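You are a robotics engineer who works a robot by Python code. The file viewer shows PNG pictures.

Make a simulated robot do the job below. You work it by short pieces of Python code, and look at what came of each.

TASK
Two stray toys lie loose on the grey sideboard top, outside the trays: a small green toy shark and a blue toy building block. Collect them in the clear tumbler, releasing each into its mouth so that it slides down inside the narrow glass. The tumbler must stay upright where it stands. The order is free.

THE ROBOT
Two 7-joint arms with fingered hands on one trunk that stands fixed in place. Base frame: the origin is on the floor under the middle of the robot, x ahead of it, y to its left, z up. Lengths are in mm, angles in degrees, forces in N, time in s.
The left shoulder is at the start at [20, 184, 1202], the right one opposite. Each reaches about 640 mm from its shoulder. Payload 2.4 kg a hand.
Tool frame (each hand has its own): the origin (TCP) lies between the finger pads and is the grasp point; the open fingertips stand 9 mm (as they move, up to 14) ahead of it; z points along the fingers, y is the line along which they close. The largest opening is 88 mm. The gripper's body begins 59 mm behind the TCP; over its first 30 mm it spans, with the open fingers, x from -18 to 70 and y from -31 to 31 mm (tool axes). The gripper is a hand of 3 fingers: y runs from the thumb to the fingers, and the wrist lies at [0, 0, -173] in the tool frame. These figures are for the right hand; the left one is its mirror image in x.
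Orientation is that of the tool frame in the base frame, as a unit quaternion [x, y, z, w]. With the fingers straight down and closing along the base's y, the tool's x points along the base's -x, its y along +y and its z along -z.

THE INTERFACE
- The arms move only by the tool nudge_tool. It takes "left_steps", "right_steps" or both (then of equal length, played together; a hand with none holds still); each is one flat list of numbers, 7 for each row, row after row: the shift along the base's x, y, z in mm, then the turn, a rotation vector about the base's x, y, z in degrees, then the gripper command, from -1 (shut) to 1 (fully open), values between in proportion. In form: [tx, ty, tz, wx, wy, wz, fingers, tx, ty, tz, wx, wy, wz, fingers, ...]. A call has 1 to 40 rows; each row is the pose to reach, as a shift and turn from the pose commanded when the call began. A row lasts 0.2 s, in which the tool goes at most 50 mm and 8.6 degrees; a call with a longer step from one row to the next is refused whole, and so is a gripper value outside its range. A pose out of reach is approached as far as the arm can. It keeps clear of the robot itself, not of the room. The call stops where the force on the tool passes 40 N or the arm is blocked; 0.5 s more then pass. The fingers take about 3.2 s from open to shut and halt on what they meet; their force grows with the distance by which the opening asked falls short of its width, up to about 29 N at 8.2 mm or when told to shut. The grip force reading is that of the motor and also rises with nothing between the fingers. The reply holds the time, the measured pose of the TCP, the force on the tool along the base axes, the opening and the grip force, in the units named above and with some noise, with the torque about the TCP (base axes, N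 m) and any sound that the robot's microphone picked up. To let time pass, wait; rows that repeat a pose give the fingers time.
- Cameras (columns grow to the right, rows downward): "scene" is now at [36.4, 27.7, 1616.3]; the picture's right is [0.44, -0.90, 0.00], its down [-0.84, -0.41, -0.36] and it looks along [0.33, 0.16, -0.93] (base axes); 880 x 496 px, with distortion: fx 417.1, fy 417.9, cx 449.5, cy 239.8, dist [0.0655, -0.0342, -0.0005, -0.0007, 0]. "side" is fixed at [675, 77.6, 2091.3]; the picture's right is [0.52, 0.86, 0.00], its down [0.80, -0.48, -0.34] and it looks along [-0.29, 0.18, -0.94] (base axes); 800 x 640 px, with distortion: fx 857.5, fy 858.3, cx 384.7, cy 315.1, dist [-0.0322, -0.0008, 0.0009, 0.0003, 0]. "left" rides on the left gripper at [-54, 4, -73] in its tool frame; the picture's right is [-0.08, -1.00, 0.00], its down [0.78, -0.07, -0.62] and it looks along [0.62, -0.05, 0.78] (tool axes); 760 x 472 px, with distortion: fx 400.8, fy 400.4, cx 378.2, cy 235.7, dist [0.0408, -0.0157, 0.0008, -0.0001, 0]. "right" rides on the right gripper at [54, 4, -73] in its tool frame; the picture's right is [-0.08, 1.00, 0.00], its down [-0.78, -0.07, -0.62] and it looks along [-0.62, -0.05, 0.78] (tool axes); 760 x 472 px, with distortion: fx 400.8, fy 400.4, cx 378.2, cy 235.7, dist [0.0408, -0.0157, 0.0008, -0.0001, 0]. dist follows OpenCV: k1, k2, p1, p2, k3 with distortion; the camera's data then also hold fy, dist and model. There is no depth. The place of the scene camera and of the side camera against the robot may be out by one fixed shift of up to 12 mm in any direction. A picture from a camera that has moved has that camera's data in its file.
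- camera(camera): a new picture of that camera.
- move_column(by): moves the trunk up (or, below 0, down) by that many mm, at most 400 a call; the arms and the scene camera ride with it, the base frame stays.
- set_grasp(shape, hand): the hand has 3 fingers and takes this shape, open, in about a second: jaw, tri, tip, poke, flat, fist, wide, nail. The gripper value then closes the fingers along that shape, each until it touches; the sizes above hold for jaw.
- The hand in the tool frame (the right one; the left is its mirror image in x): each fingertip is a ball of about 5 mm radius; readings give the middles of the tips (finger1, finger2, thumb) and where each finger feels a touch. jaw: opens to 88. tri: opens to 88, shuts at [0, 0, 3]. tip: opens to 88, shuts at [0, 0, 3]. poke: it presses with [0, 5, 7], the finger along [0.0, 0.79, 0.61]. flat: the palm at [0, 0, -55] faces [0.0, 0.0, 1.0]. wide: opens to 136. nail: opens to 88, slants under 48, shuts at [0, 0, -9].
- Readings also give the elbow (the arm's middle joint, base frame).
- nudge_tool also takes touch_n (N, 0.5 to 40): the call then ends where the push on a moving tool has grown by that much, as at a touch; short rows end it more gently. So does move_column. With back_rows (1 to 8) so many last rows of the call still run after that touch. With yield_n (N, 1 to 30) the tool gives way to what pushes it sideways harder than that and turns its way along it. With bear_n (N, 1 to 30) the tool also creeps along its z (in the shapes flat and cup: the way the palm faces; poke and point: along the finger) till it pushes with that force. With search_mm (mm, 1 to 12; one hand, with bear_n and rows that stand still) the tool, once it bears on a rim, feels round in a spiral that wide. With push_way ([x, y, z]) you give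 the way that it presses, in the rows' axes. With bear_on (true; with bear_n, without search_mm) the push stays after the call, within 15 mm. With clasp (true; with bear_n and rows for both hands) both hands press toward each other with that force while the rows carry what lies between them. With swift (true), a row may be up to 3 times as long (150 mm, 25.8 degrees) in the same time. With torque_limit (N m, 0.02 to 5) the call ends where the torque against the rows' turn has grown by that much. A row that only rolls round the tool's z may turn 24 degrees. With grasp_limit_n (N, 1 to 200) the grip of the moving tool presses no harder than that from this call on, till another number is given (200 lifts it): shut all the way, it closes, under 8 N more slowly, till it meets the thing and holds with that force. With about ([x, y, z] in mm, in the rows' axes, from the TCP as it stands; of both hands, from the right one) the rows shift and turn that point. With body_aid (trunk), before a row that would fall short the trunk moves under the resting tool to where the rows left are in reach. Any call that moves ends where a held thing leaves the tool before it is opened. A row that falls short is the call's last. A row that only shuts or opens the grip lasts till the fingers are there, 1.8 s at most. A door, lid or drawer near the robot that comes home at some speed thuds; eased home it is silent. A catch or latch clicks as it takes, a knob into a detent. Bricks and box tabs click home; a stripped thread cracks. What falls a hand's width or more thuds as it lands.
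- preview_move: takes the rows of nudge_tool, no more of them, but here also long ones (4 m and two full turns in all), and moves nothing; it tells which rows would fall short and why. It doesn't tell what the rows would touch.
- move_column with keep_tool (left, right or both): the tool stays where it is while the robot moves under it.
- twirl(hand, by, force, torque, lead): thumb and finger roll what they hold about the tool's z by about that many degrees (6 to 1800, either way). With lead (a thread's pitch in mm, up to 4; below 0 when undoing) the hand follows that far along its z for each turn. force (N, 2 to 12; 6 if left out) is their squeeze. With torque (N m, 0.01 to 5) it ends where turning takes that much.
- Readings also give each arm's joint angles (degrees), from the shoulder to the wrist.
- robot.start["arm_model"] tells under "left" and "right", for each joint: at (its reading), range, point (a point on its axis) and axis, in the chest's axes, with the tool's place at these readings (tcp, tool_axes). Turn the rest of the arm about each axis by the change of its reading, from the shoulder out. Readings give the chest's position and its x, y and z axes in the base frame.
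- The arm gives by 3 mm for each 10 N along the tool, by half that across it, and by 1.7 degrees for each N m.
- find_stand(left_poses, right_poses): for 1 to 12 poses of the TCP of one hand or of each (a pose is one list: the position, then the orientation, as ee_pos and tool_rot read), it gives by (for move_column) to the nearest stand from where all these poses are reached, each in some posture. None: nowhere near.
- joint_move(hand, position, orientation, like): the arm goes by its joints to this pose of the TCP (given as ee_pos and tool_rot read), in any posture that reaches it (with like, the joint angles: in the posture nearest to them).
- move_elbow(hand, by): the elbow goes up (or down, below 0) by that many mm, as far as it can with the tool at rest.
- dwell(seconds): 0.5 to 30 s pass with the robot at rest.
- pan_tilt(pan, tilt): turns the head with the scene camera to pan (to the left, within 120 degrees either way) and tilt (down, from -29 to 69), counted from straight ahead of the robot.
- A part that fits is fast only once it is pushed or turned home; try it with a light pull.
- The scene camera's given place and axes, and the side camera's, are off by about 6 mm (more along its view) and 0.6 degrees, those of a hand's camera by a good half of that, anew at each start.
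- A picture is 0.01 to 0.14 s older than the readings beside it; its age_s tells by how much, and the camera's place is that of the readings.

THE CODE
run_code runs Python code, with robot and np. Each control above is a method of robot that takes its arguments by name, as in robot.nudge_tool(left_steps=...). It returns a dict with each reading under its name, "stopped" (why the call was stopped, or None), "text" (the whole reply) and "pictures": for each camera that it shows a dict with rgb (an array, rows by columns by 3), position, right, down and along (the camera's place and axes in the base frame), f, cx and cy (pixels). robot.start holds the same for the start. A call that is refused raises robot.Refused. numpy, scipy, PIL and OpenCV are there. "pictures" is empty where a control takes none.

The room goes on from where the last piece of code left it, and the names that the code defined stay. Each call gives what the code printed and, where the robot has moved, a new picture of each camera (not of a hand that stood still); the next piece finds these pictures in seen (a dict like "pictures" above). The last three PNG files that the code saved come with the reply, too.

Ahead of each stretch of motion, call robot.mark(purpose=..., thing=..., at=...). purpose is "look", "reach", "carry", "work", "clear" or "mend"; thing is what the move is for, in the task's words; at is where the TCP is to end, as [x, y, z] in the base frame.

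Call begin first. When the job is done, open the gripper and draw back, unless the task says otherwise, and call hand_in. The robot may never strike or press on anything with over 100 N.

Request:
begin()

```text
The code runs in /workdir/runs/start0.
time_s: 0.0
left_ee_pos: [247.8, 341.9, 1141.3]
left_tool_rot: [0.0, 1.0, 0.0, 0.0]
left_wrist_force: [-0.9, 0.1, 0.1]
left_moment: [-0.03, -0.04, 0.01]
left_grip_width: 87.9
left_gripper_force: 0.0
left_shape: jaw
left_fingertips: [[-8.3, 48.6, 3.2], [7.5, 49.7, 3.3], [-0.5, -50.0, 3.0]]
left_joint angles: [164.5, 3.2, -38.2, 112.9, 8.8, -53.3, 46.9]
left_elbow: [102.8, 216.8, 1428.1]
right_ee_pos: [324.6, 19.9, 1082.9]
right_tool_rot: [0.0, 1.0, 0.001, 0.001]
right_wrist_force: [-0.5, -0.3, -0.8]
right_moment: [0.02, 0.03, -0.02]
right_grip_width: 88.0
right_gripper_force: 0.1
right_shape: jaw
right_fingertips: [[7.7, 49.2, 4.0], [-7.8, 49.6, 4.0], [-0.6, -50.7, 3.0]]
right_joint angles: [132.0, -4.4, 48.3, 87.0, -36.9, -60.0, -30.6]
right_elbow: [210.3, -147.9, 1346.2]
trunk travel left (down, up): [-415.0, 415.0]
chest position: [0.6, 0.2, 1201.2]
chest axes: [[1.0, 0.0, -0.0002], [0.0, 1.0, -0.0001], [0.0002, 0.0001, 1.0]]
head pan, tilt: [26.2, 68.8]
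at 0 s; pictures: scene, right, left, side
```

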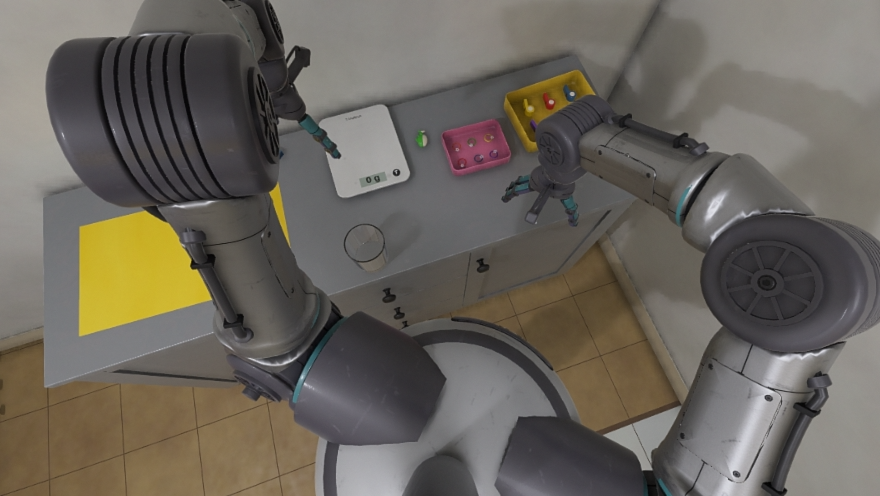

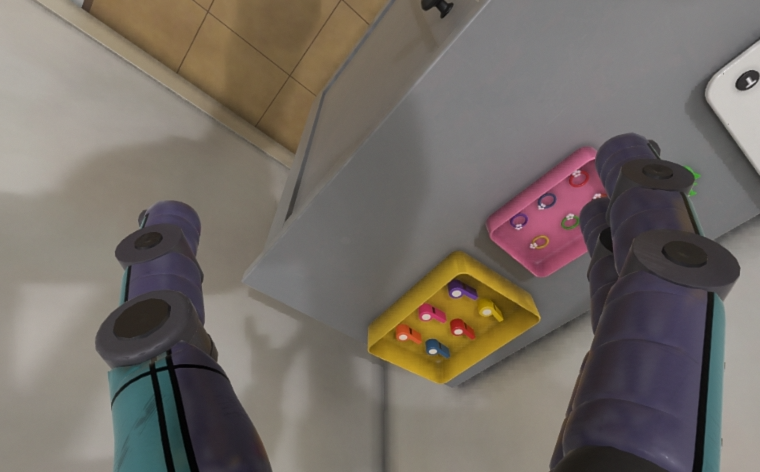

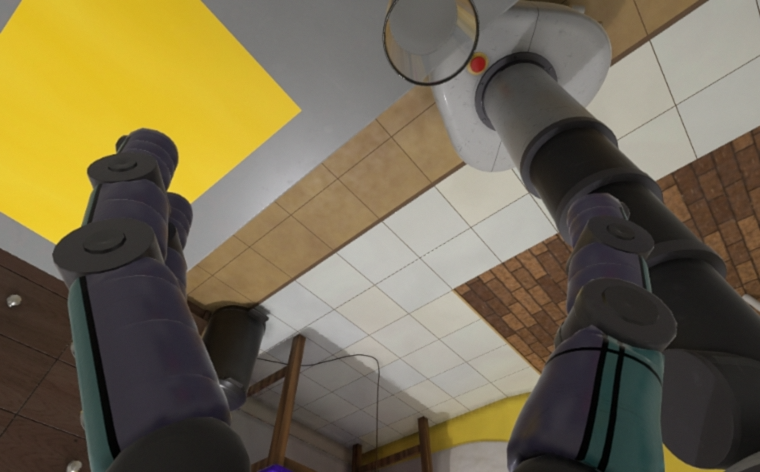

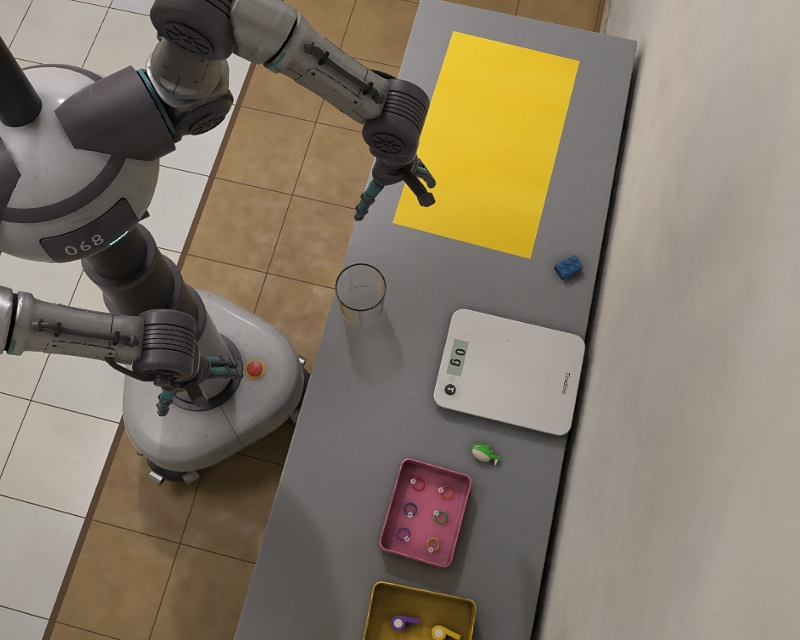

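```python
import cv2
from PIL import Image
S=robot.start
print(S.keys())
P=S['pictures']
for k,v in P.items():
    print(k,{a:(b if a!='rgb' else b.shape) for a,b in v.items()})
print(S['arm_model'])
def crop(p,box,s,name):
    im=Image.fromarray(p['rgb']).crop(box); im=im.resize((im.width*s,im.height*s),Image.BICUBIC); im.save(name)
crop(P['side'],(320,230,620,490),4,'a.png')
crop(P['scene'],(260,90,520,300),4,'b.png')
```

```text
dict_keys(['stopped', 'text', 'time_s', 'left_ee_pos', 'left_tool_rot', 'left_wrist_force', 'left_moment', 'left_grip_width', 'left_gripper_force', 'left_shape', 'left_fingertips', 'left_joint angles', 'left_elbow', 'right_ee_pos', 'right_tool_rot', 'right_wrist_force', 'right_moment', 'right_grip_width', 'right_gripper_force', 'right_shape', 'right_fingertips', 'right_joint angles', 'right_elbow', 'trunk travel left (down, up)', 'chest position', 'chest axes', 'head pan, tilt', 'pictures', 'arm_model'])
scene {'position': array([  36.4,   27.7, 1616.3]), 'right': array([ 0.4409, -0.8975,  0.    ]), 'down': array([-0.8366, -0.411 , -0.3621]), 'along': array([ 0.325 ,  0.1597, -0.9321]), 'f': 417.1, 'cx': 449.5, 'cy': 239.8, 'fy': 417.9, 'dist': array([ 0.0655, -0.0342, -0.0005, -0.0007,  0.    ]), 'model': 'radial', 'age_s': 0.133, 'rgb': (496, 880, 3)}
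right {'position': array([ 270.9,   24.6, 1154.6]), 'right': array([0.0844, 0.9965, 0.0021]), 'down': array([ 0.7799, -0.0674,  0.6223]), 'along': array([ 0.6202, -0.0509, -0.7828]), 'f': 400.8, 'cx': 378.2, 'cy': 235.7, 'fy': 400.4, 'dist': array([ 0.0408, -0.0157,  0.0008, -0.0001,  0.    ]), 'model': 'radial', 'age_s': 0.117, 'rgb': (472, 760, 3)}
left {'position': array([ 301.2,  347.7, 1215. ]), 'right': array([ 8.470e-02, -9.964e-01,  4.000e-04]), 'down': array([-0.7809, -0.0661,  0.6212]), 'along': array([-0.619 , -0.0529, -0.7837]), 'f': 400.8, 'cx': 378.2, 'cy': 235.7, 'fy': 400.4, 'dist': array([ 0.0408, -0.0157,  0.0008, -0.0001,  0.    ]), 'model': 'radial', 'age_s': 0.126, 'rgb': (472, 760, 3)}
side {'position': array([ 675. ,   77.6, 2091.3]), 'right': array([0.5156, 0.8569, 0.    ]), 'down': array([ 0.8047, -0.4842, -0.3436]), 'along': array([-0.2944,  0.1772, -0.9391]), 'f': 857.5, 'cx': 384.7, 'cy': 315.1, 'fy': 858.3, 'dist': array([-0.0322, -0.0008,  0.0009,  0.0003,  0.    ]), 'model': 'radial', 'age_s': 0.129, 'rgb': (640, 800, 3)}
{'left': {'at': [164.49, 3.2, -38.24, 112.85, 8.84, -53.27, 46.89], 'range': [[-66.0, 170.0], [-23.0, 147.0], [-147.0, 147.0], [2.0, 144.0], [-164.0, 164.0], [-115.0, 115.0], [-172.0, 172.0]], 'point': [[19.7, 123.1, 0.2], [19.7, 184.2, 0.3], [38.9, 188.2, 69.3], [103.1, 213.7, 224.0], [158.5, 260.1, 202.6], [246.4, 342.3, 112.8], [246.4, 342.3, 57.8]], 'axis': [[0.0, -1.0, -0.0001], [-0.9637, 0.0, 0.2672], [-0.2667, -0.0558, -0.9622], [-0.6082, 0.7842, 0.1232], [-0.5854, -0.5478, 0.5977], [0.6834, -0.7301, 0.0001], [-0.0003, -0.0002, 1.0]], 'slides': [False, False, False, False, False, False, False], 'tcp': [246.5, 342.4, -60.3], 'tool_axes': [[-1.0, 0.0, -0.0003], [0.0, 1.0, 0.0002], [0.0003, 0.0002, -1.0]]}, 'right': {'at':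 [131.95, -4.35, 48.25, 86.96, -36.92, -60.02, -30.64], 'range': [[-66.0, 170.0], [-23.0, 147.0], [-147.0, 147.0], [2.0, 144.0], [-164.0, 164.0], [-115.0, 115.0], [-172.0, 172.0]], 'point': [[19.7, -123.3, 0.2], [19.7, -184.4, 0.2], [72.9, -179.0, 48.1], [207.6, -146.8, 145.7], [257.7, -93.1, 128.8], [324.0, 19.1, 54.2], [324.1, 19.2, -0.8]], 'axis': [[0.0, -1.0, -0.0001], [0.6687, 0.0001, -0.7435], [0.7414, 0.0759, 0.6668], [-0.5365, 0.6639, 0.521], [0.4419, 0.747, -0.4968], [0.8608, -0.5089, 0.0004], [0.002, 0.0026, -1.0]], 'slides': [False, False, False, False, False, False, False], 'tcp': [324.4, 19.5, -118.8], 'tool_axes': [[-1.0, -0.0007, -0.002], [-0.0007, 1.0, 0.0026], [0.002, 0.0026, -1.0]]}}
at 0 s; pictures: a.png, b.png
```

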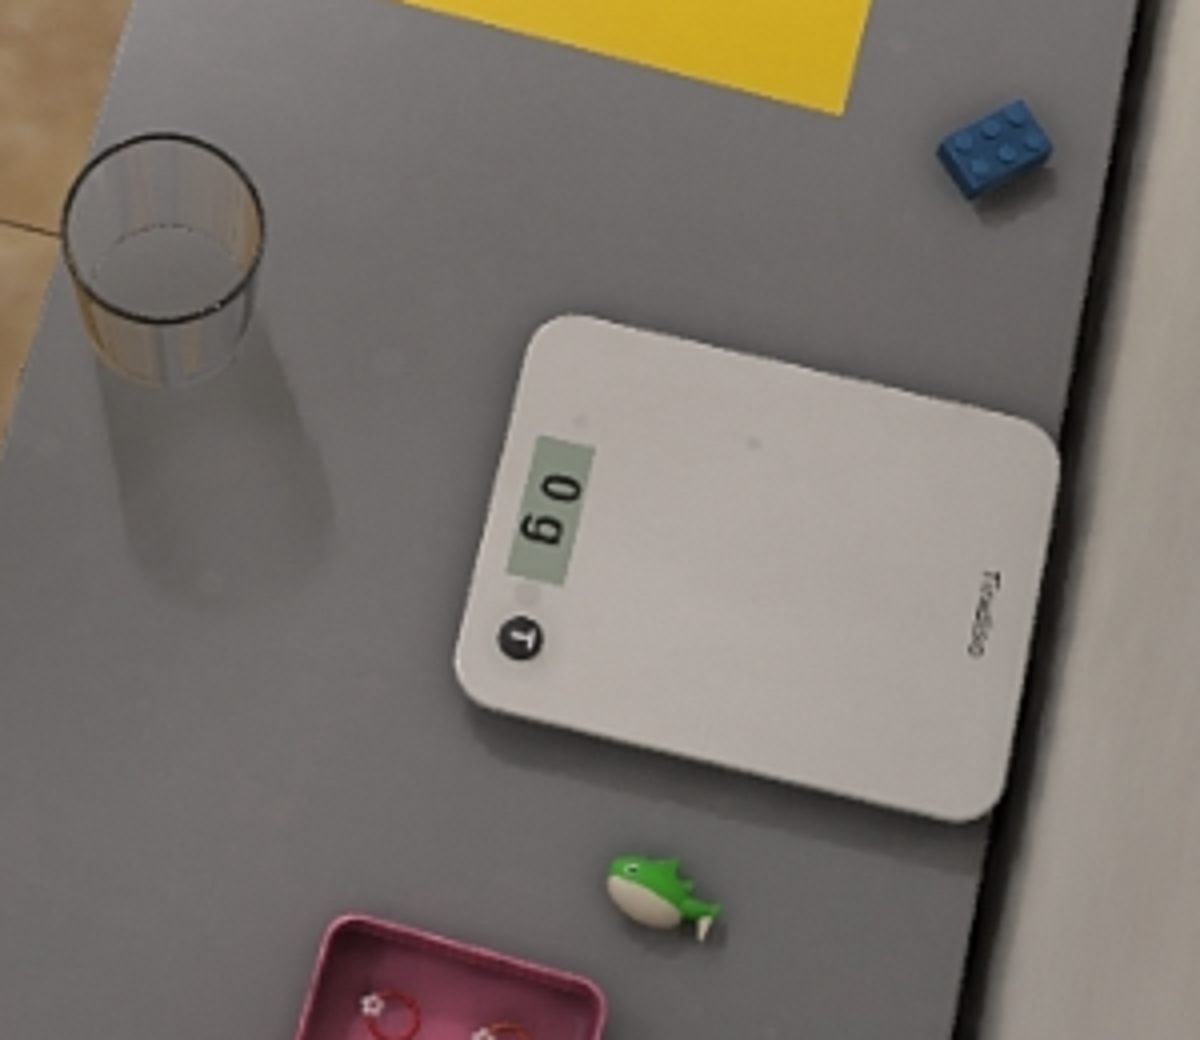

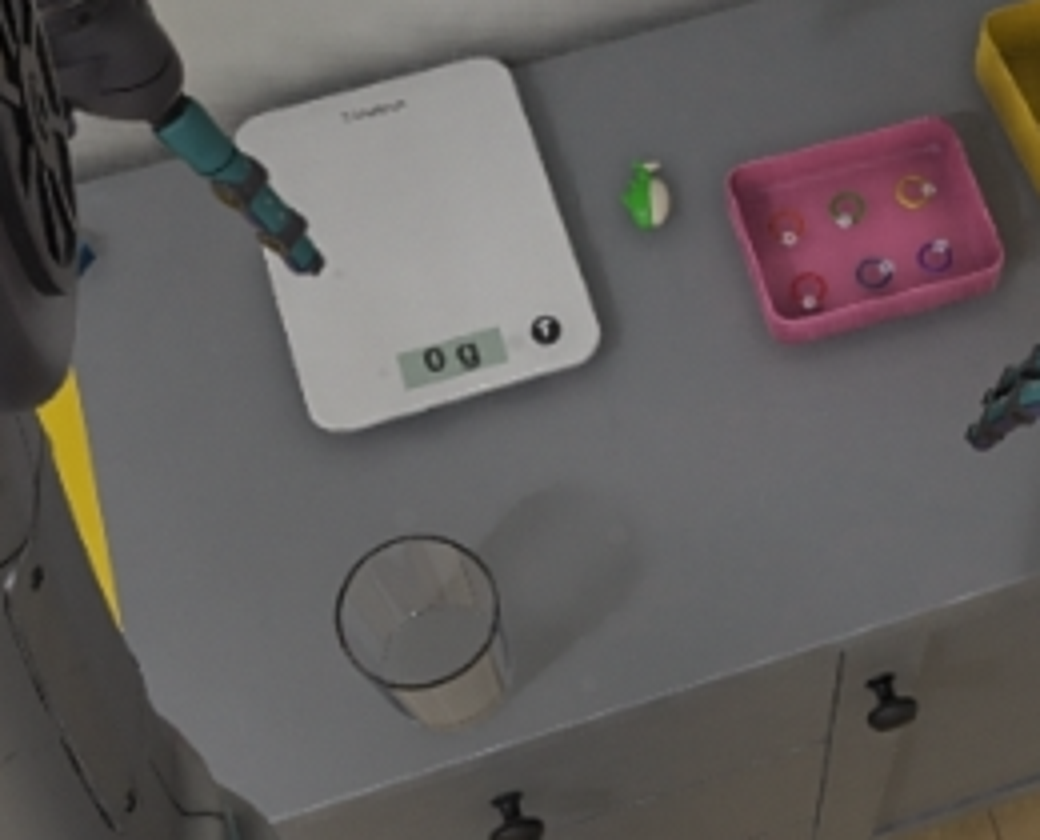

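```python
def Kof(p): return np.array([[p['f'],0,p['cx']],[0,p.get('fy',p['f']),p['cy']],[0,0,1.]])
def Rof(p): return np.array([p['right'],p['down'],p['along']])
def ray(p,u,v):
    x=cv2.undistortPoints(np.array([[[u,v]]],float),Kof(p),np.array(p['dist'],float))[0,0]
    d=Rof(p).T@np.array([x[0],x[1],1]); return np.array(p['position'],float),d/np.linalg.norm(d)
def proj(p,X):
    X=np.atleast_2d(np.array(X,float)); c=(X-p['position'])@Rof(p).T
    return cv2.projectPoints(c,np.zeros(3),np.zeros(3),Kof(p),np.array(p['dist'],float))[0][:,0]
def tri(*obs):
    A=np.zeros((3,3));b=np.zeros(3);rs=[]
    for p,u,v in obs:
        o,d=ray(p,u,v);M=np.eye(3)-np.outer(d,d);A+=M;b+=M@o;rs.append((o,M))
    X=np.linalg.solve(A,b)
    return X.round(1),[round(np.linalg.norm(M@(X-o)),1) for o,M in rs]
def onz(p,u,v,z):
    o,d=ray(p,u,v); return o+d*(z-o[2])/d[2]
sd=lambda x,y:(P['side'],320+x/4-.5,230+y/4-.5)
sc=lambda x,y:(P['scene'],260+x/4-.5,90+y/4-.5)
print('T',tri(sd(520,638),sc(546,330)),tri(sd(520,638),sc(546,330),(P['right'],748,80)))
print('shark',tri(sd(655,890),sc(648,200)))
print('rim',tri(sd(163,228),sc(418,611)))
print('lcd',tri(sd(537,436),sc(405,390)),tri(sd(565,585),sc(499,327)))
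print('yellow corner',tri((P['side'],393,222),(P['left'],301,111)))
print('yellow far',tri((P['side'],453,32),(P['scene'],79,336)),tri((P['side'],579,61),(P['scene'],79,227)))
print('table corner',tri((P['side'],636,41),(P['scene'],44,196)))
print('ring',tri(sd(372,1005),sc(809,303)))
crop(P['left'],(260,0,520,160),4,'a.png')
crop(P['right'],(460,20,760,300),4,'b.png')
crop(P['side'],(350,420,530,640),5,'c.png')
```

```text
T (array([422.6, 350.8, 781.9]), [np.float64(2.5), np.float64(2.5)]) (array([422.1, 351.7, 776. ]), [np.float64(2.1), np.float64(4.2), np.float64(2.7)])
shark (array([532.6, 343.6, 769.9]), [np.float64(2.2), np.float64(2.2)])
rim (array([225.2, 305.1, 850.9]), [np.float64(1.7), np.float64(1.7)])
lcd (array([354.6, 402.9, 780.4]), [np.float64(3.3), np.float64(3.3)]) (array([413.3, 377.4, 779.7]), [np.float64(1.7), np.float64(1.7)])
yellow corner (array([147.9, 410. , 831.9]), [np.float64(0.9), np.float64(0.9)])
yellow far (array([-166.1,  735.3,  759.7]), [np.float64(2.6), np.float64(2.6)]) (array([ 10. , 901.9, 760. ]), [np.float64(2.9), np.float64(2.9)])
table corner (array([  32.6, 1015. ,  768.3]), [np.float64(2.2), np.float64(2.2)])
ring (array([513.4, 227.2, 766.7]), [np.float64(2.7), np.float64(2.7)])
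at 0 s; pictures: a.png, b.png, c.png
```

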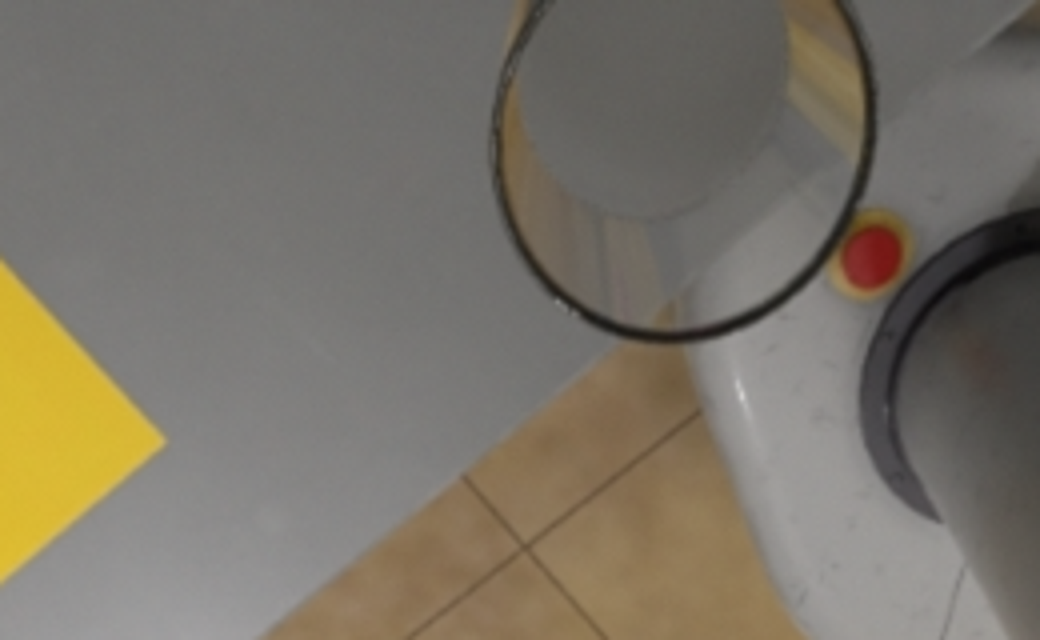

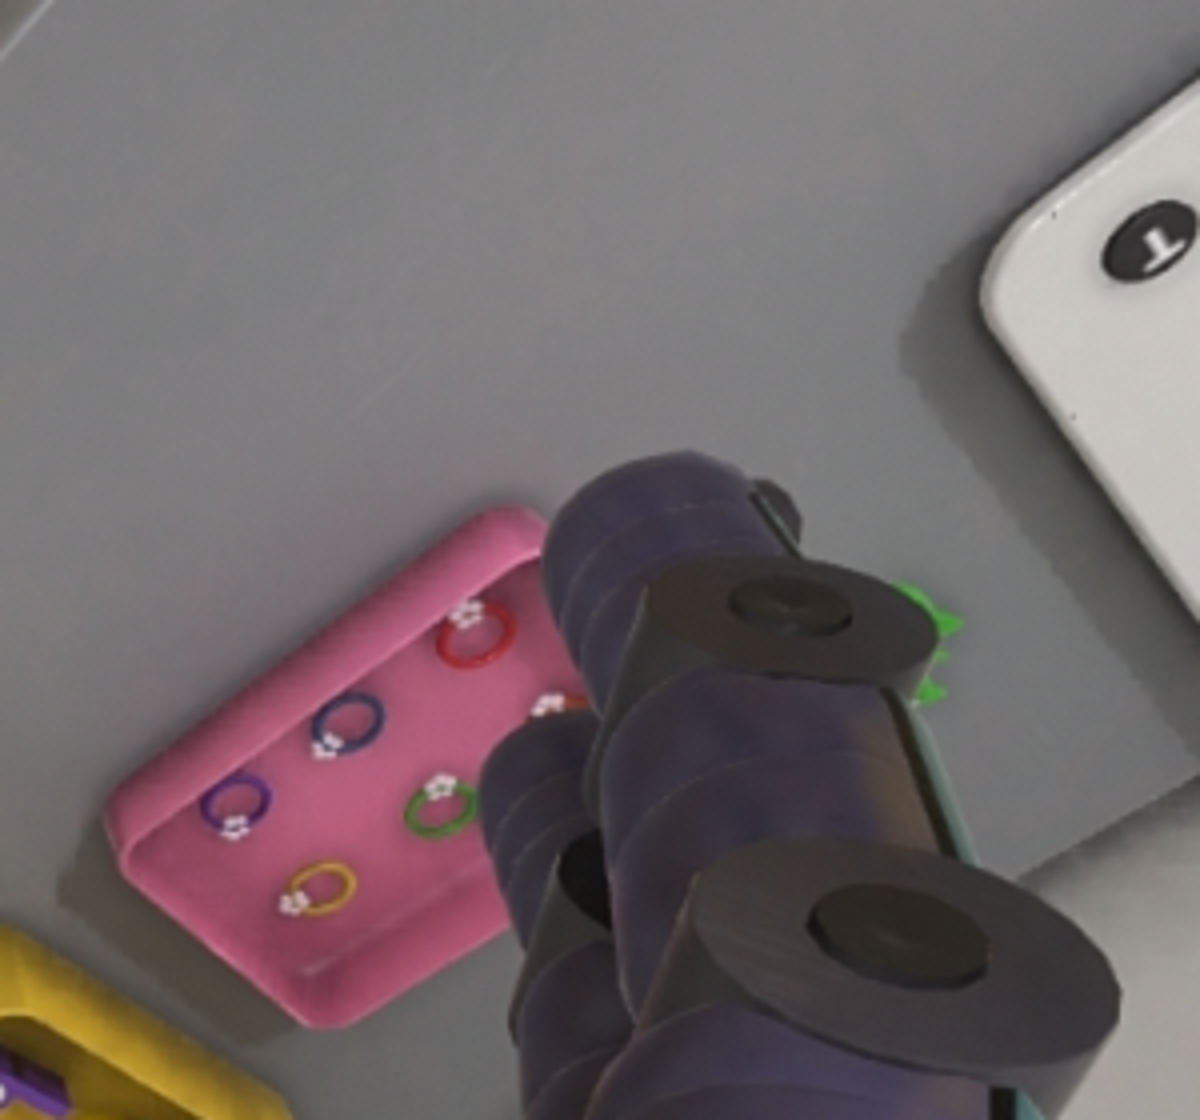

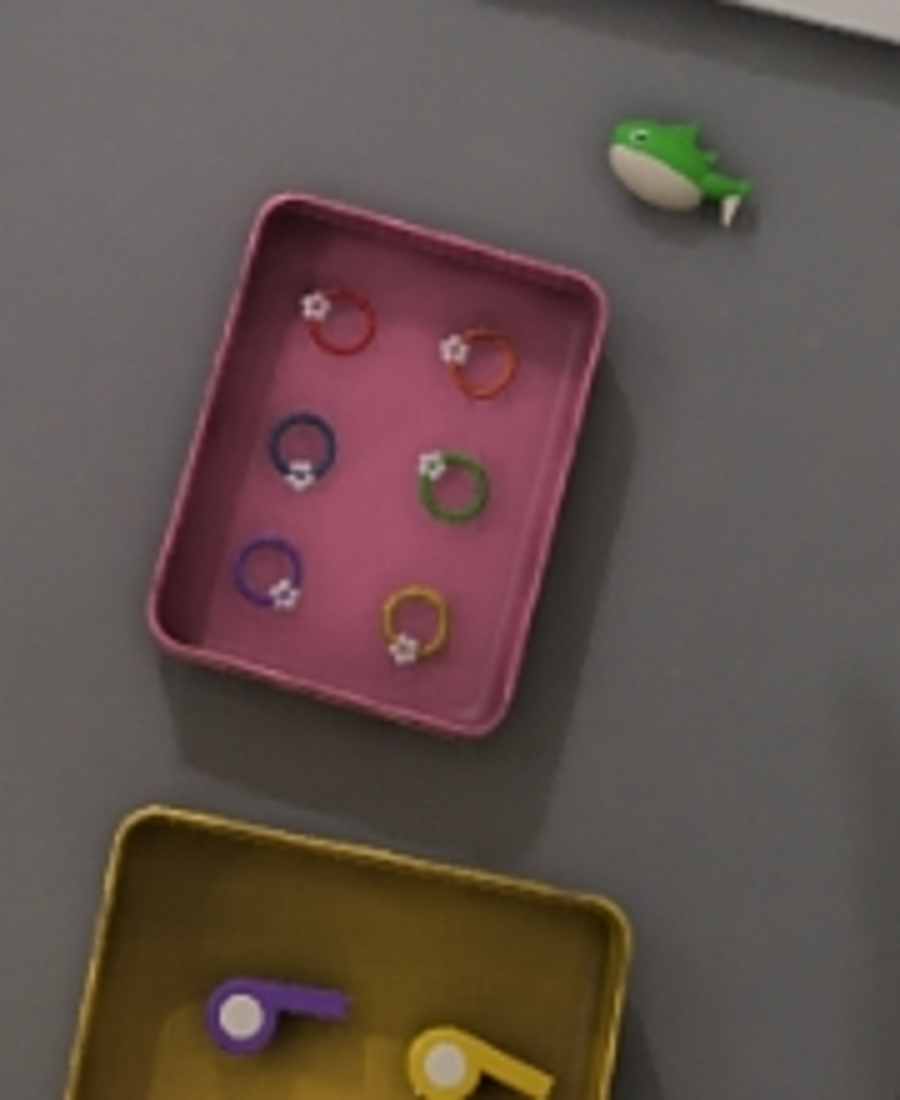

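```python
from scipy.optimize import least_squares
from scipy.spatial.transform import Rotation as Rot
def c_(x0,y0,s): return lambda x,y:(x0+x/s-.5,y0+y/s-.5)
sA=c_(320,230,4); sC=c_(350,420,5); cB=c_(260,90,4); rB=c_(460,20,4); lA=c_(260,0,4)
obs={
'T':{'side':sA(520,638),'scene':cB(546,330),'right':rB(1150,241)},
'f1':{'side':sC(315,304),'scene':cB(809,303),'right':rB(466,613)},
'f2':{'side':sC(454,350),'scene':cB(789,238),'right':rB(547,705)},
'f3':{'side':sC(299,475),'scene':cB(886,267),'right':rB(326,745)},
'f4':{'side':sC(432,465),'scene':cB(845,220),'right':rB(440,787)},
'f5':{'side':sC(284,594),'scene':cB(941,247),'right':rB(235,826)},
'f6':{'side':sC(403,649),'scene':cB(928,189),'right':rB(294,903)},
'l1':{'side':sA(537,436),'scene':cB(405,390)},
'l2':{'side':sA(565,585),'scene':cB(499,327)},
'l3':{'side':sA(596,447),'scene':cB(397,353)},
'l4':{'side':sA(506,573),'scene':cB(509,363)},
'y1':{'side':(393,222),'left':lA(167,441)},
'y2':{'side':(453,31.5),'scene':(79,336)},
'y3':{'side':(579,61),'scene':(79,227)},
'fin':{'side':sC(699,123),'right':rB(963,623),'scene':cB(620,198)},
}
onplane=['y1','y2','y3']
def adj(p,d):
    q=dict(p);R=Rot.from_rotvec(np.radians(d[3:])).as_matrix()
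    q['position']=p['position']+d[:3]
    for k in('right','down','along'): q[k]=R@p[k]
    return q
# rim points by dark ridge
from scipy.ndimage import map_coordinates,gaussian_filter
def rimpts(p,C,r,w=4,n=60):
    g=gaussian_filter(p['rgb'].astype(float).mean(2),.5);out=[]
    c=proj(p,C)[0]
    for a in np.linspace(0,2*np.pi,n,endpoint=False):
        e=proj(p,np.array(C)+[r*np.cos(a),r*np.sin(a),0])[0];d=(e-c)/np.linalg.norm(e-c)
        t=np.arange(-w,w,.1);q=e+t[:,None]*d
        if q.min()<1 or q[:,0].max()>g.shape[1]-2 or q[:,1].max()>g.shape[0]-2: continue
        v=map_coordinates(g,[q[:,1],q[:,0]],order=3);i=v.argmin()
        if 3<i<len(t)-4: out.append(q[i])
    return np.array(out)
rp={k:rimpts(P[k],[225,305,851],37,w=(4 if k!='left' else 9)) for k in('side','scene','left')}
print({k:len(v) for k,v in rp.items()})
cams=['side','scene','left','right'];names=list(obs)
def unpack(x):
    C={k:adj(P[k],x[6*i:6*i+6]+(np.r_[x[24:27],0,0,0] if i<2 else 0)) for i,k in enumerate(cams)}
    return C,x[27],x[28:32],x[32:].reshape(-1,3)
def res(x):
    C,zt,rim,X=unpack(x);r=[]
    for i,k in enumerate(cams):
        s=1 if i<2 else .55
        r+=list(x[6*i:6*i+3]/(4*s))+list(x[6*i+3:6*i+6]/(.4*s))
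    r+=list(x[24:27]/5)
    for n,Xi in zip(names,X):
        for k,uv in obs[n].items(): r+=list((proj(C[k],Xi)[0]-uv)/.5)
        if n in onplane: r.append((Xi[2]-zt)/.5)
        if n[0]=='f' and n!='fin': r.append((Xi[2]-zt-7)/2.5)
    for k,pts in rp.items():
        for u,v in pts:
            q=onz(C[k],u,v,rim[2]); r.append((np.linalg.norm(q[:2]-rim[:2])-rim[3])/1.5)
    return np.array(r)
x0=np.r_[np.zeros(27),758,225,305,851,37,np.concatenate([onz(P['side'],*obs[n]['side'],765) for n in names])]
sol=least_squares(res,x0,loss='soft_l1');C,zt,rim,X=unpack(sol.x)
np.set_printoptions(suppress=True,precision=1)
print(sol.x[:27].round(2),zt,rim,sol.cost);print(dict(zip(names,X)))
cov=np.linalg.inv(sol.jac.T@sol.jac);print(np.sqrt(np.diag(cov))[27:32])
s=C['side']
for n,uv,h in [('blkL',sA(938,148),14),('blkT',sA(1020,100),14),('blkR',sA(1052,143),14),('blkB',sA(970,191),14),('nose',sC(612,135),8),('tail',sC(740,195),8),('body',sC(660,166),8),('belly',sC(645,200),8),('edge1',sA(1135,0),0),('edge2',sA(953,1035),0),('pink1',sC(275,190),35),('pink2',sC(608,283),35),('scale1',sA(465,705),20),('scale2',sA(990,828),20),('glassbottom',sA(170,305),0)]:
    print(n,onz(s,*uv,zt+h))
crop(P['side'],(545,245,595,295),16,'a.png')
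crop(P['side'],(460,430,510,480),16,'b.png')
```

```text
{'side': 60, 'scene': 60, 'left': 33}
[-0.2  0.5 -0.9 -0.   0.   0.2  0.2 -2.  -0.1 -0.3  0.   0.  -1.7  1.
  0.3  0.1  0.1 -0.1  1.6 -0.5  0.1 -0.  -0.1 -0.1  0.1 -2.2 -1.7] 758.6096620763726 [224.5 299.2 848.1  38.8] 8.691535820054725
{'T': array([421.1, 345.3, 778.6]), 'f1': array([512.3, 221.5, 765.7]), 'f2': array([545.8, 251.1, 765. ]), 'f3': array([553.7, 190.9, 765.6]), 'f4': array([572. , 226.8, 765.7]), 'f5': array([581.4, 168.5, 765.5]), 'f6': array([613.5, 190.8, 766.1]), 'l1': array([353.6, 396.4, 778.2]), 'l2': array([412.1, 371.9, 777.3]), 'l3': array([370.6, 412.9, 780.6]), 'l4': array([395.4, 355.2, 775.4]), 'y1': array([116.8, 423.7, 758.6]), 'y2': array([-167.2,  726.9,  758.6]), 'y3': array([  8.5, 893.1, 758.6]), 'fin': array([526. , 353. , 768.2])}
[4.1 2.5 2.2 3.3 0.3]
blkL [331.2 609.2 772.6]
blkT [330.8 651.5 772.6]
blkR [353.7 651.6 772.6]
blkB [354.  609.6 772.6]
nose [515.  328.3 766.6]
tail [551.1 352.2 766.6]
body [530.8 335.9 766.6]
belly [537.3 326.1 766.6]
edge1 [314.  727.4 758.6]
edge2 [636.6 408.4 758.6]
pink1 [480.1 226.2 793.6]
pink2 [555.5 297.8 793.6]
scale1 [433.3 312.2 778.6]
scale2 [579.  461.1 778.6]
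glassbottom [222.8 300.7 758.6]
at 0 s; pictures: a.png, b.png
```

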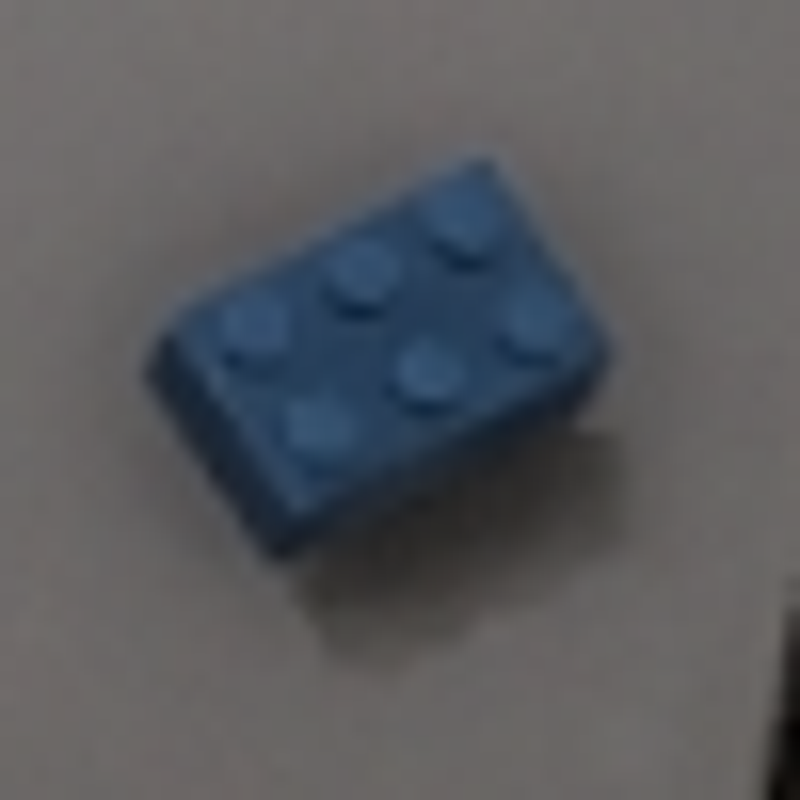

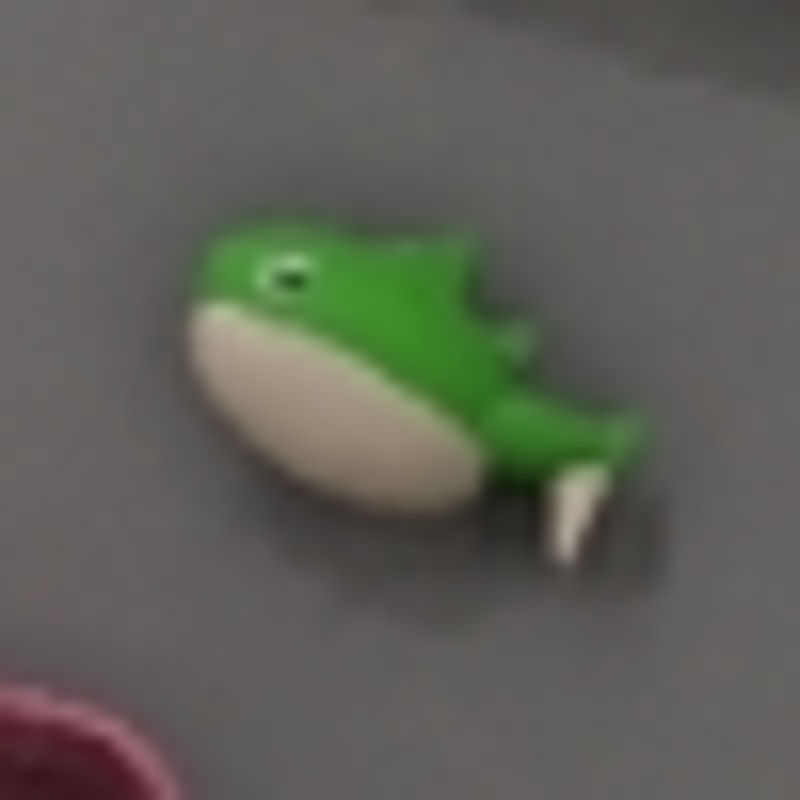

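```python
AM=S['arm_model']['left']
def fk(q,chest=np.array([0.6,0.2,1201.2])):
    R=np.eye(3);t=np.zeros(3);pts=[]
    for i in range(7):
        p=np.array(AM['point'][i]);a=np.array(AM['axis'][i]);a/=np.linalg.norm(a)
        pts.append(R@p+t+chest)
        Ri=Rot.from_rotvec(a*np.radians(q[i]-AM['at'][i])).as_matrix()
        t=R@(p-Ri@p)+t;R=R@Ri
    return np.array(pts),R@np.array(AM['tcp'])+t+chest,R@np.array(AM['tool_axes']).T
for e in (2,10,20,30,40,50):
    q=list(AM['at']);q[3]=e;pts,_,_=fk(q);print(e,np.linalg.norm(pts[5]-pts[1]))
def ori(yaw,tilt,roll=0):
    # yaw: way the fingers lean, tilt from vertical, roll about the lean direction (thumb lower if >0)
    return Rot.from_euler('z',yaw,degrees=True)*Rot.from_euler('x',roll,degrees=True)*Rot.from_euler('y',-tilt,degrees=True)*Rot.from_quat([0,1,0,0])
for nm,p,yaws in(('shark',[530,335,769],(31,)),('block',[342,631,770],(90,80))):
  for yaw in yaws:
    for t in (26,30,34,38,42,46,50,55):
        R=ori(yaw,t);w=np.array(p)+R.apply([0,0,-173])
        r=robot.find_stand(left_poses=[list(p)+list(R.as_quat())])
        print(nm,yaw,t,w,round(np.linalg.norm(w[:2]-[20.3,184.4])),r['text'][:150].replace('\n',' '))
```

```text
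2 460.76786489561505
10 462.74324950331135
20 462.0470104845316
30 457.8398072964877
40 450.15381290830123
50 439.0478181532677
shark 31 26 [465.  295.9 924.5] 458 by: None
shark 31 30 [455.9 290.4 918.8] 448 by: None
shark 31 34 [447.1 285.2 912.4] 439 by: -300.0
shark 31 38 [438.7 280.1 905.3] 429 by: -300.0
shark 31 42 [430.8 275.4 897.6] 420 by: -300.0
shark 31 46 [423.3 270.9 889.2] 412 by: -300.0
shark 31 50 [416.4 266.7 880.2] 405 by: -300.0
shark 31 55 [408.5 262.  868.2] 396 by: -300.0
block 90 26 [342.  555.2 925.5] 491 by: None
block 90 30 [342.  544.5 919.8] 483 by: None
block 90 34 [342.  534.3 913.4] 475 by: None
block 90 38 [342.  524.5 906.3] 468 by: None
block 90 42 [342.  515.2 898.6] 461 by: None
block 90 46 [342.  506.6 890.2] 455 by: None
block 90 50 [342.  498.5 881.2] 450 by: None
block 90 55 [342.  489.3 869.2] 443 by: None
block 80 26 [328.8 556.3 925.5] 483 by: None
block 80 30 [327.  545.8 919.8] 474 by: None
block 80 34 [325.2 535.7 913.4] 465 by: None
block 80 38 [323.5 526.1 906.3] 457 by: None
block 80 42 [321.9 517.  898.6] 449 by: None
block 80 46 [320.4 508.4 890.2] 442 by: None
block 80 50 [319.  500.5 881.2] 435 by: -300.0
block 80 55 [317.4 491.4 869.2] 427 by: -300.0
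at 0 s; pictures: scene, side
```

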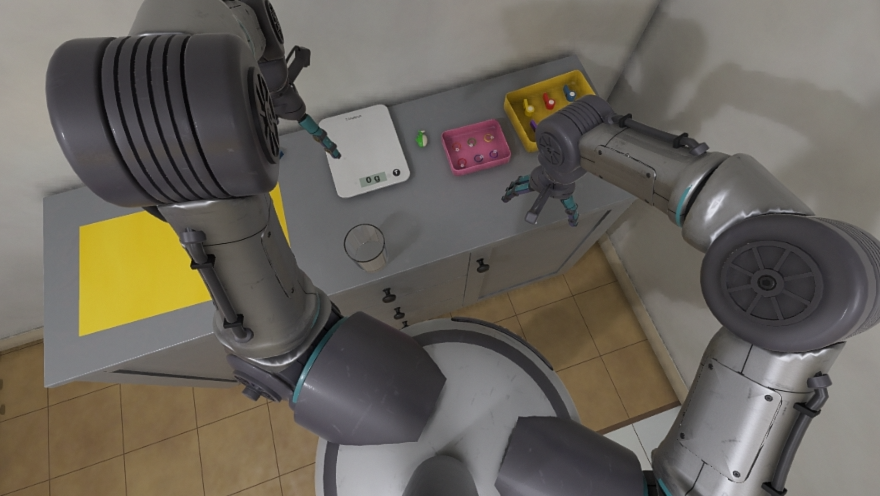

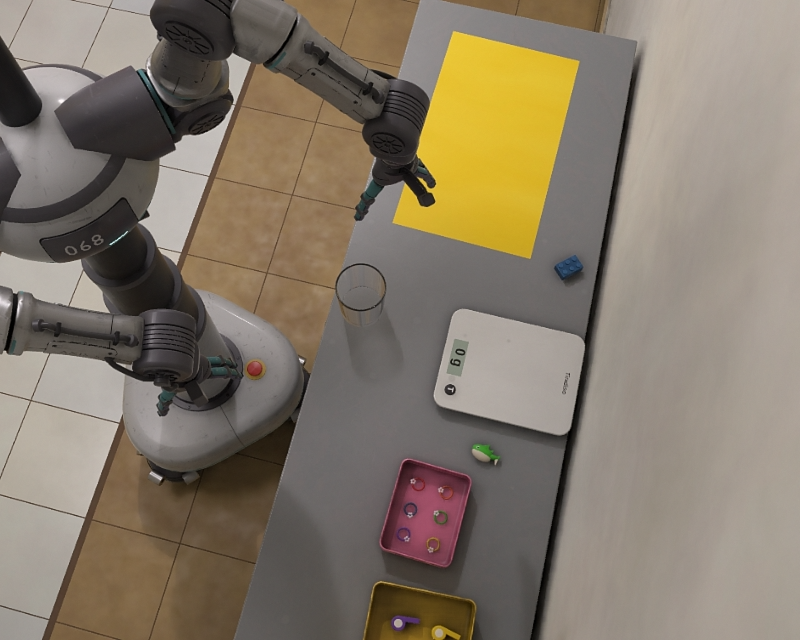

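```python
cp=np.array(S['left_ee_pos']);cR=Rot.from_quat(S['left_tool_rot'])
def row(p,R,g): return list(np.array(p)-cp)+list(np.degrees((R*cR.inv()).as_rotvec()))+[g]
for drop in (220,):
  for nm,p,yaw,t in(('shark',[530,335,769],31,30),('shark',[530,335,769],31,34),('shark',[530,335,769],31,38),('block',[342,631,770],90,50),('block',[342,631,770],80,50),('block',[342,631,770],80,55),('block',[342,631,770],70,50)):
    R=ori(yaw,t);pp=np.array(p)+[0,0,drop];w=pp+R.apply([0,0,-173])
    r=robot.preview_move(left_steps=row(pp+R.apply([0,0,-60]),R,0)+row(pp,R,0))
    print(nm,yaw,t,round(np.linalg.norm(w-[20.3,184.4,1201.5])),r['text'][:600])
print(r.keys())
```

```text
shark 31 30 453 every row is in reach
left fingertips at the last pose, as now bent (base frame): [[511.0, 382.0, 990.0], [499.0, 375.0, 982.0], [556.0, 293.0, 986.0]]
shark 31 34 444 every row is in reach
left fingertips at the last pose, as now bent (base frame): [[511.0, 382.0, 991.0], [499.0, 375.0, 982.0], [556.0, 294.0, 986.0]]
shark 31 38 436 every row is in reach
left fingertips at the last pose, as now bent (base frame): [[511.0, 382.0, 991.0], [500.0, 375.0, 982.0], [556.0, 294.0, 986.0]]
block 90 50 461 every row is in reach
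left fingertips at the last pose, as now bent (base frame): [[292.0, 639.0, 994.0], [292.0, 629.0, 982.0], [391.0, 634.0, 988.0]]
block 80 50 446 every row is in reach
left fingertips at the last pose, as now bent (base frame): [[294.0, 647.0, 994.0], [292.0, 637.0, 982.0], [391.0, 625.0, 988.0]]
block 80 55 442 every row is in reach
left fingertips at the last pose, as now bent (base frame): [[294.0, 647.0, 995.0], [292.0, 638.0, 982.0], [391.0, 625.0, 988.0]]
block 70 50 436 every row is in reach
left fingertips at the last pose, as now bent (base frame): [[297.0, 655.0, 994.0], [294.0, 646.0, 982.0], [389.0, 617.0, 988.0]]
dict_keys(['stopped', 'text', 'every row is in reach', 'left fingertips at the last pose, as now bent (base frame)', 'pictures'])
at 0 s; pictures: scene, side
```

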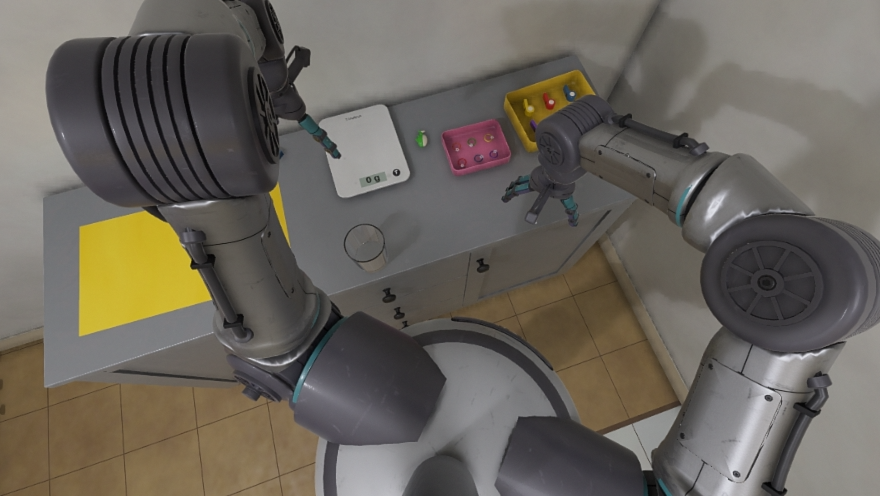

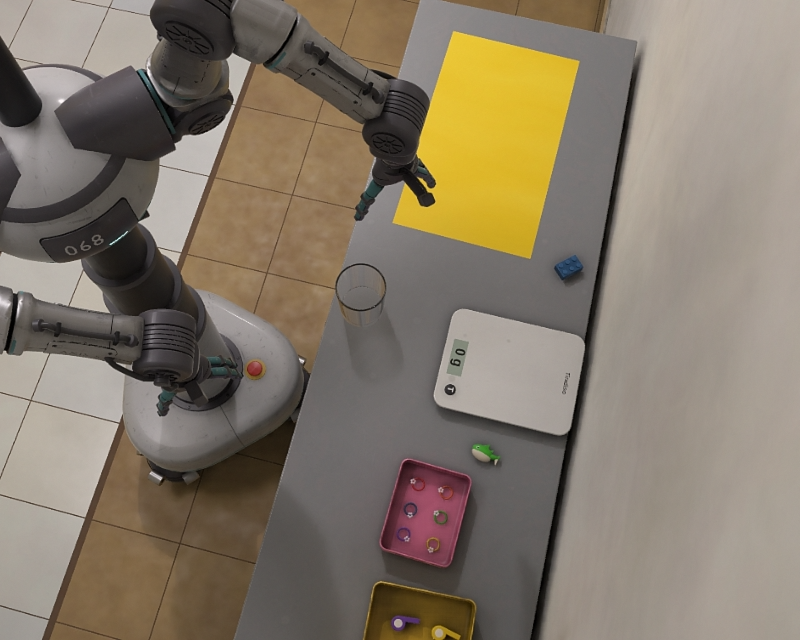

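```python
robot.mark(purpose="reach",thing="green toy shark",at=[530,335,769])
r=robot.move_column(by=-220)
print(r['text'])
```

```text
time_s: 3.2
left_ee_pos: [246.5, 342.4, 921.4]
left_tool_rot: [0.0, 1.0, 0.0, 0.0]
left_wrist_force: [-0.6, -0.7, 0.4]
left_moment: [0.01, -0.02, -0.02]
left_grip_width: 87.9
left_gripper_force: 0.2
left_shape: jaw
left_fingertips: [[-8.3, 48.6, 3.2], [7.5, 49.7, 3.3], [-0.5, -50.0, 3.0]]
left_joint angles: [164.5, 3.1, -38.2, 113.0, 8.9, -53.2, 46.9]
left_elbow: [104.8, 212.7, 1206.3]
right_ee_pos: [325.8, 20.6, 863.0]
right_tool_rot: [0.0, 1.0, 0.002, 0.001]
right_wrist_force: [-0.3, -0.4, 0.6]
right_moment: [-0.02, 0.02, 0.0]
right_grip_width: 88.0
right_gripper_force: 0.0
right_shape: jaw
right_fingertips: [[7.7, 49.2, 4.0], [-7.8, 49.6, 4.0], [-0.6, -50.7, 3.0]]
right_joint angles: [131.9, -4.4, 48.2, 86.8, -36.8, -60.1, -30.7]
right_elbow: [208.6, -147.6, 1128.8]
trunk travel left (down, up): [-195.0, 635.0]
chest position: [0.3, -0.3, 981.9]
chest axes: [[1.0, 0.0, -0.0002], [0.0, 1.0, -0.0001], [0.0002, 0.0001, 1.0]]
head pan, tilt: [26.2, 68.8]
at 3 s; pictures: scene, right, left, side
```

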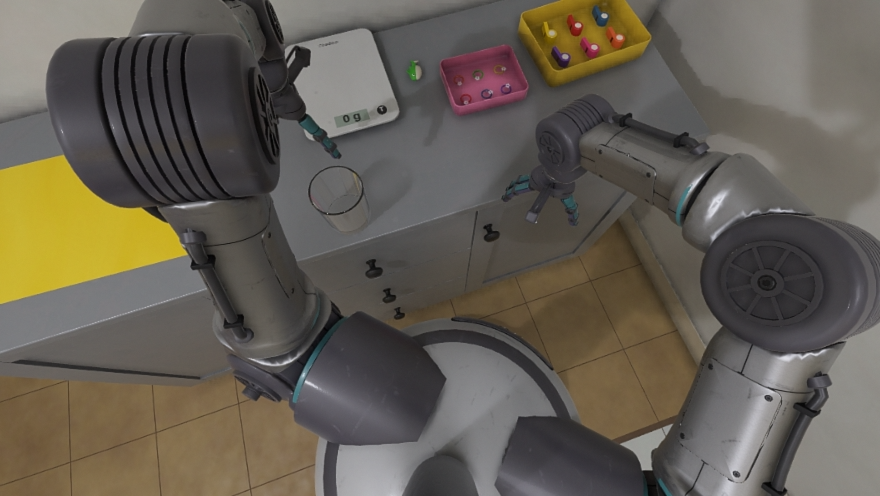

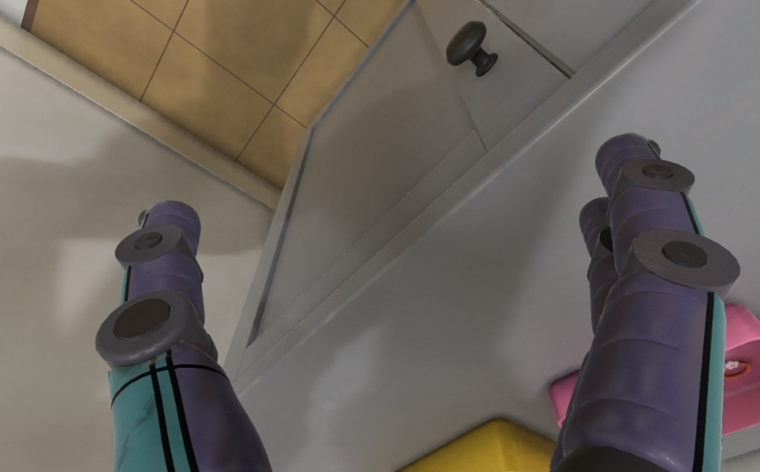

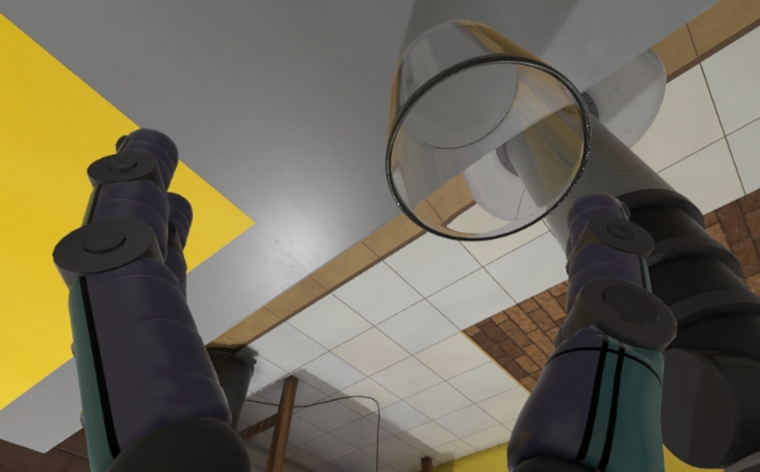

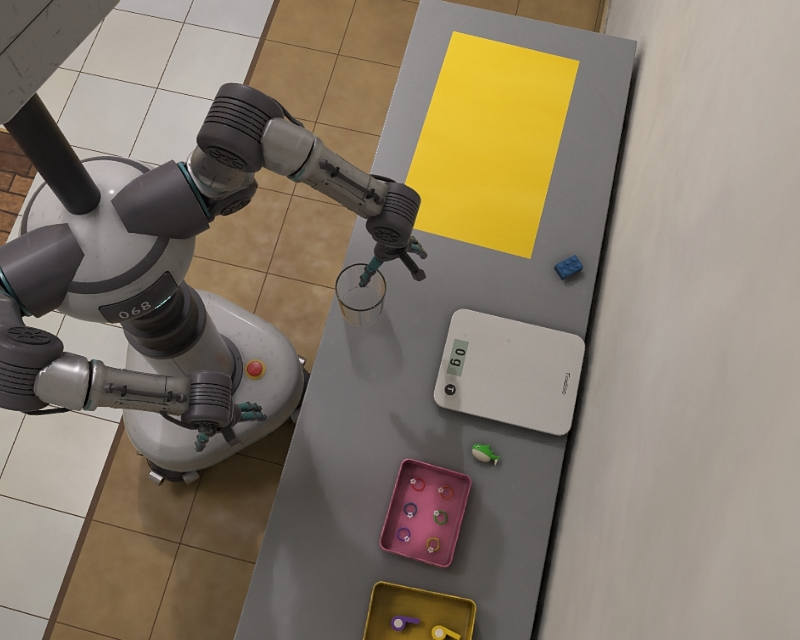

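```python
P1=dict(seen)
L1=P1['left']
rp1=rimpts(L1,rim[:3],rim[3],w=14,n=80)
def fitc(p,pts,z):
    q=np.array([onz(p,u,v,z)[:2] for u,v in pts])
    s=least_squares(lambda x:np.linalg.norm(q-x[:2],axis=1)-x[2],[224,299,38],loss='soft_l1',f_scale=.3);return s.x,np.median(abs(s.fun))
for z in (843,848,853): print(z,fitc(L1,rp1,z),fitc(P['left'],rp['left'],z))
print(tri((P['left'],*obs['y1']['left']),(L1,255,222)))
from scipy.spatial.transform import Slerp
def upd(r):
    global cp,cR,last
    cp=np.array(r['left_ee_pos']);cR=Rot.from_quat(r['left_tool_rot']);last=r
def gv(w): return float(np.clip(w/44-1,-1,1))
def show(r):
    print('\n'.join(l for l in r['text'].split('\n') if not l.startswith(('right_','head','chest axes'))));print('stopped',r['stopped'])
def path(ctrl,R1,g0,g1,n,rs=(0,1)):
    # Bezier path from the present pose, eased
    from math import comb
    pts=[cp]+[np.array(c,float) for c in ctrl];m=len(pts)-1;sl=Slerp([0,1],Rot.concatenate([cR,R1]));rows=[];out=[]
    for i in range(1,n+1):
        s=i/n;s=s*s*(3-2*s)
        p=sum(comb(m,k)*s**k*(1-s)**(m-k)*pts[k] for k in range(m+1))
        R=sl(float(np.clip((s-rs[0])/(rs[1]-rs[0]),0,1)))
        rows+=row(p,R,g0+(g1-g0)*min(1,i/(0.7*n)));out.append((p,R))
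    return [float(x) for x in rows],out
upd(r)
Rs=ori(31,32);ps=np.array([530,335,769.])
pre=ps+[-17,-10,50]
rows,o=path([[400,330,921],pre+[-20,-8,50],pre],Rs,1,gv(48),14)
print(robot.preview_move(left_steps=rows)['text'])
r=robot.nudge_tool(left_steps=rows);show(r);upd(r)
```

```text
843 (array([223.2, 295.8,  40.8]), np.float64(0.46606617553651475)) (array([226.1, 296.7,  39.6]), np.float64(0.13795385301258278))
848 (array([225.8, 297.5,  39.4]), np.float64(0.45348334333348816)) (array([227.1, 297.4,  39.1]), np.float64(0.13633559368081904))
853 (array([228.3, 299.2,  38.1]), np.float64(0.4408410007786223)) (array([228.1, 298.1,  38.5]), np.float64(0.13471067129249548))
(array([119.2, 421.6, 759.1]), [np.float64(0.2), np.float64(0.2)])
every row is in reach
left fingertips at the last pose, as now bent (base frame): [[495.0, 371.0, 820.0], [484.0, 364.0, 812.0], [540.0, 283.0, 816.0]]
time_s: 6.2
left_ee_pos: [512.2, 324.5, 817.3]
left_tool_rot: [-0.255, 0.927, 0.073, 0.266]
left_wrist_force: [0.3, -0.2, 0.8]
left_moment: [0.03, -0.01, 0.06]
left_grip_width: 47.3
left_gripper_force: 0.0
left_shape: jaw
left_fingertips: [[-7.5, 28.4, 2.7], [8.1, 28.8, 3.4], [0.4, -30.0, 2.8]]
left_joint angles: [112.6, -1.8, -31.1, 59.9, 32.6, -28.9, 92.3]
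left_elbow: [250.1, 190.8, 1056.4]
left joints allow a turn about the tool's z of: [320.0, -90.0]
trunk travel left (down, up): [-195.0, 635.0]
chest position: [0.4, -0.3, 981.8]
stopped None
at 6 s; pictures: scene, left, side
```

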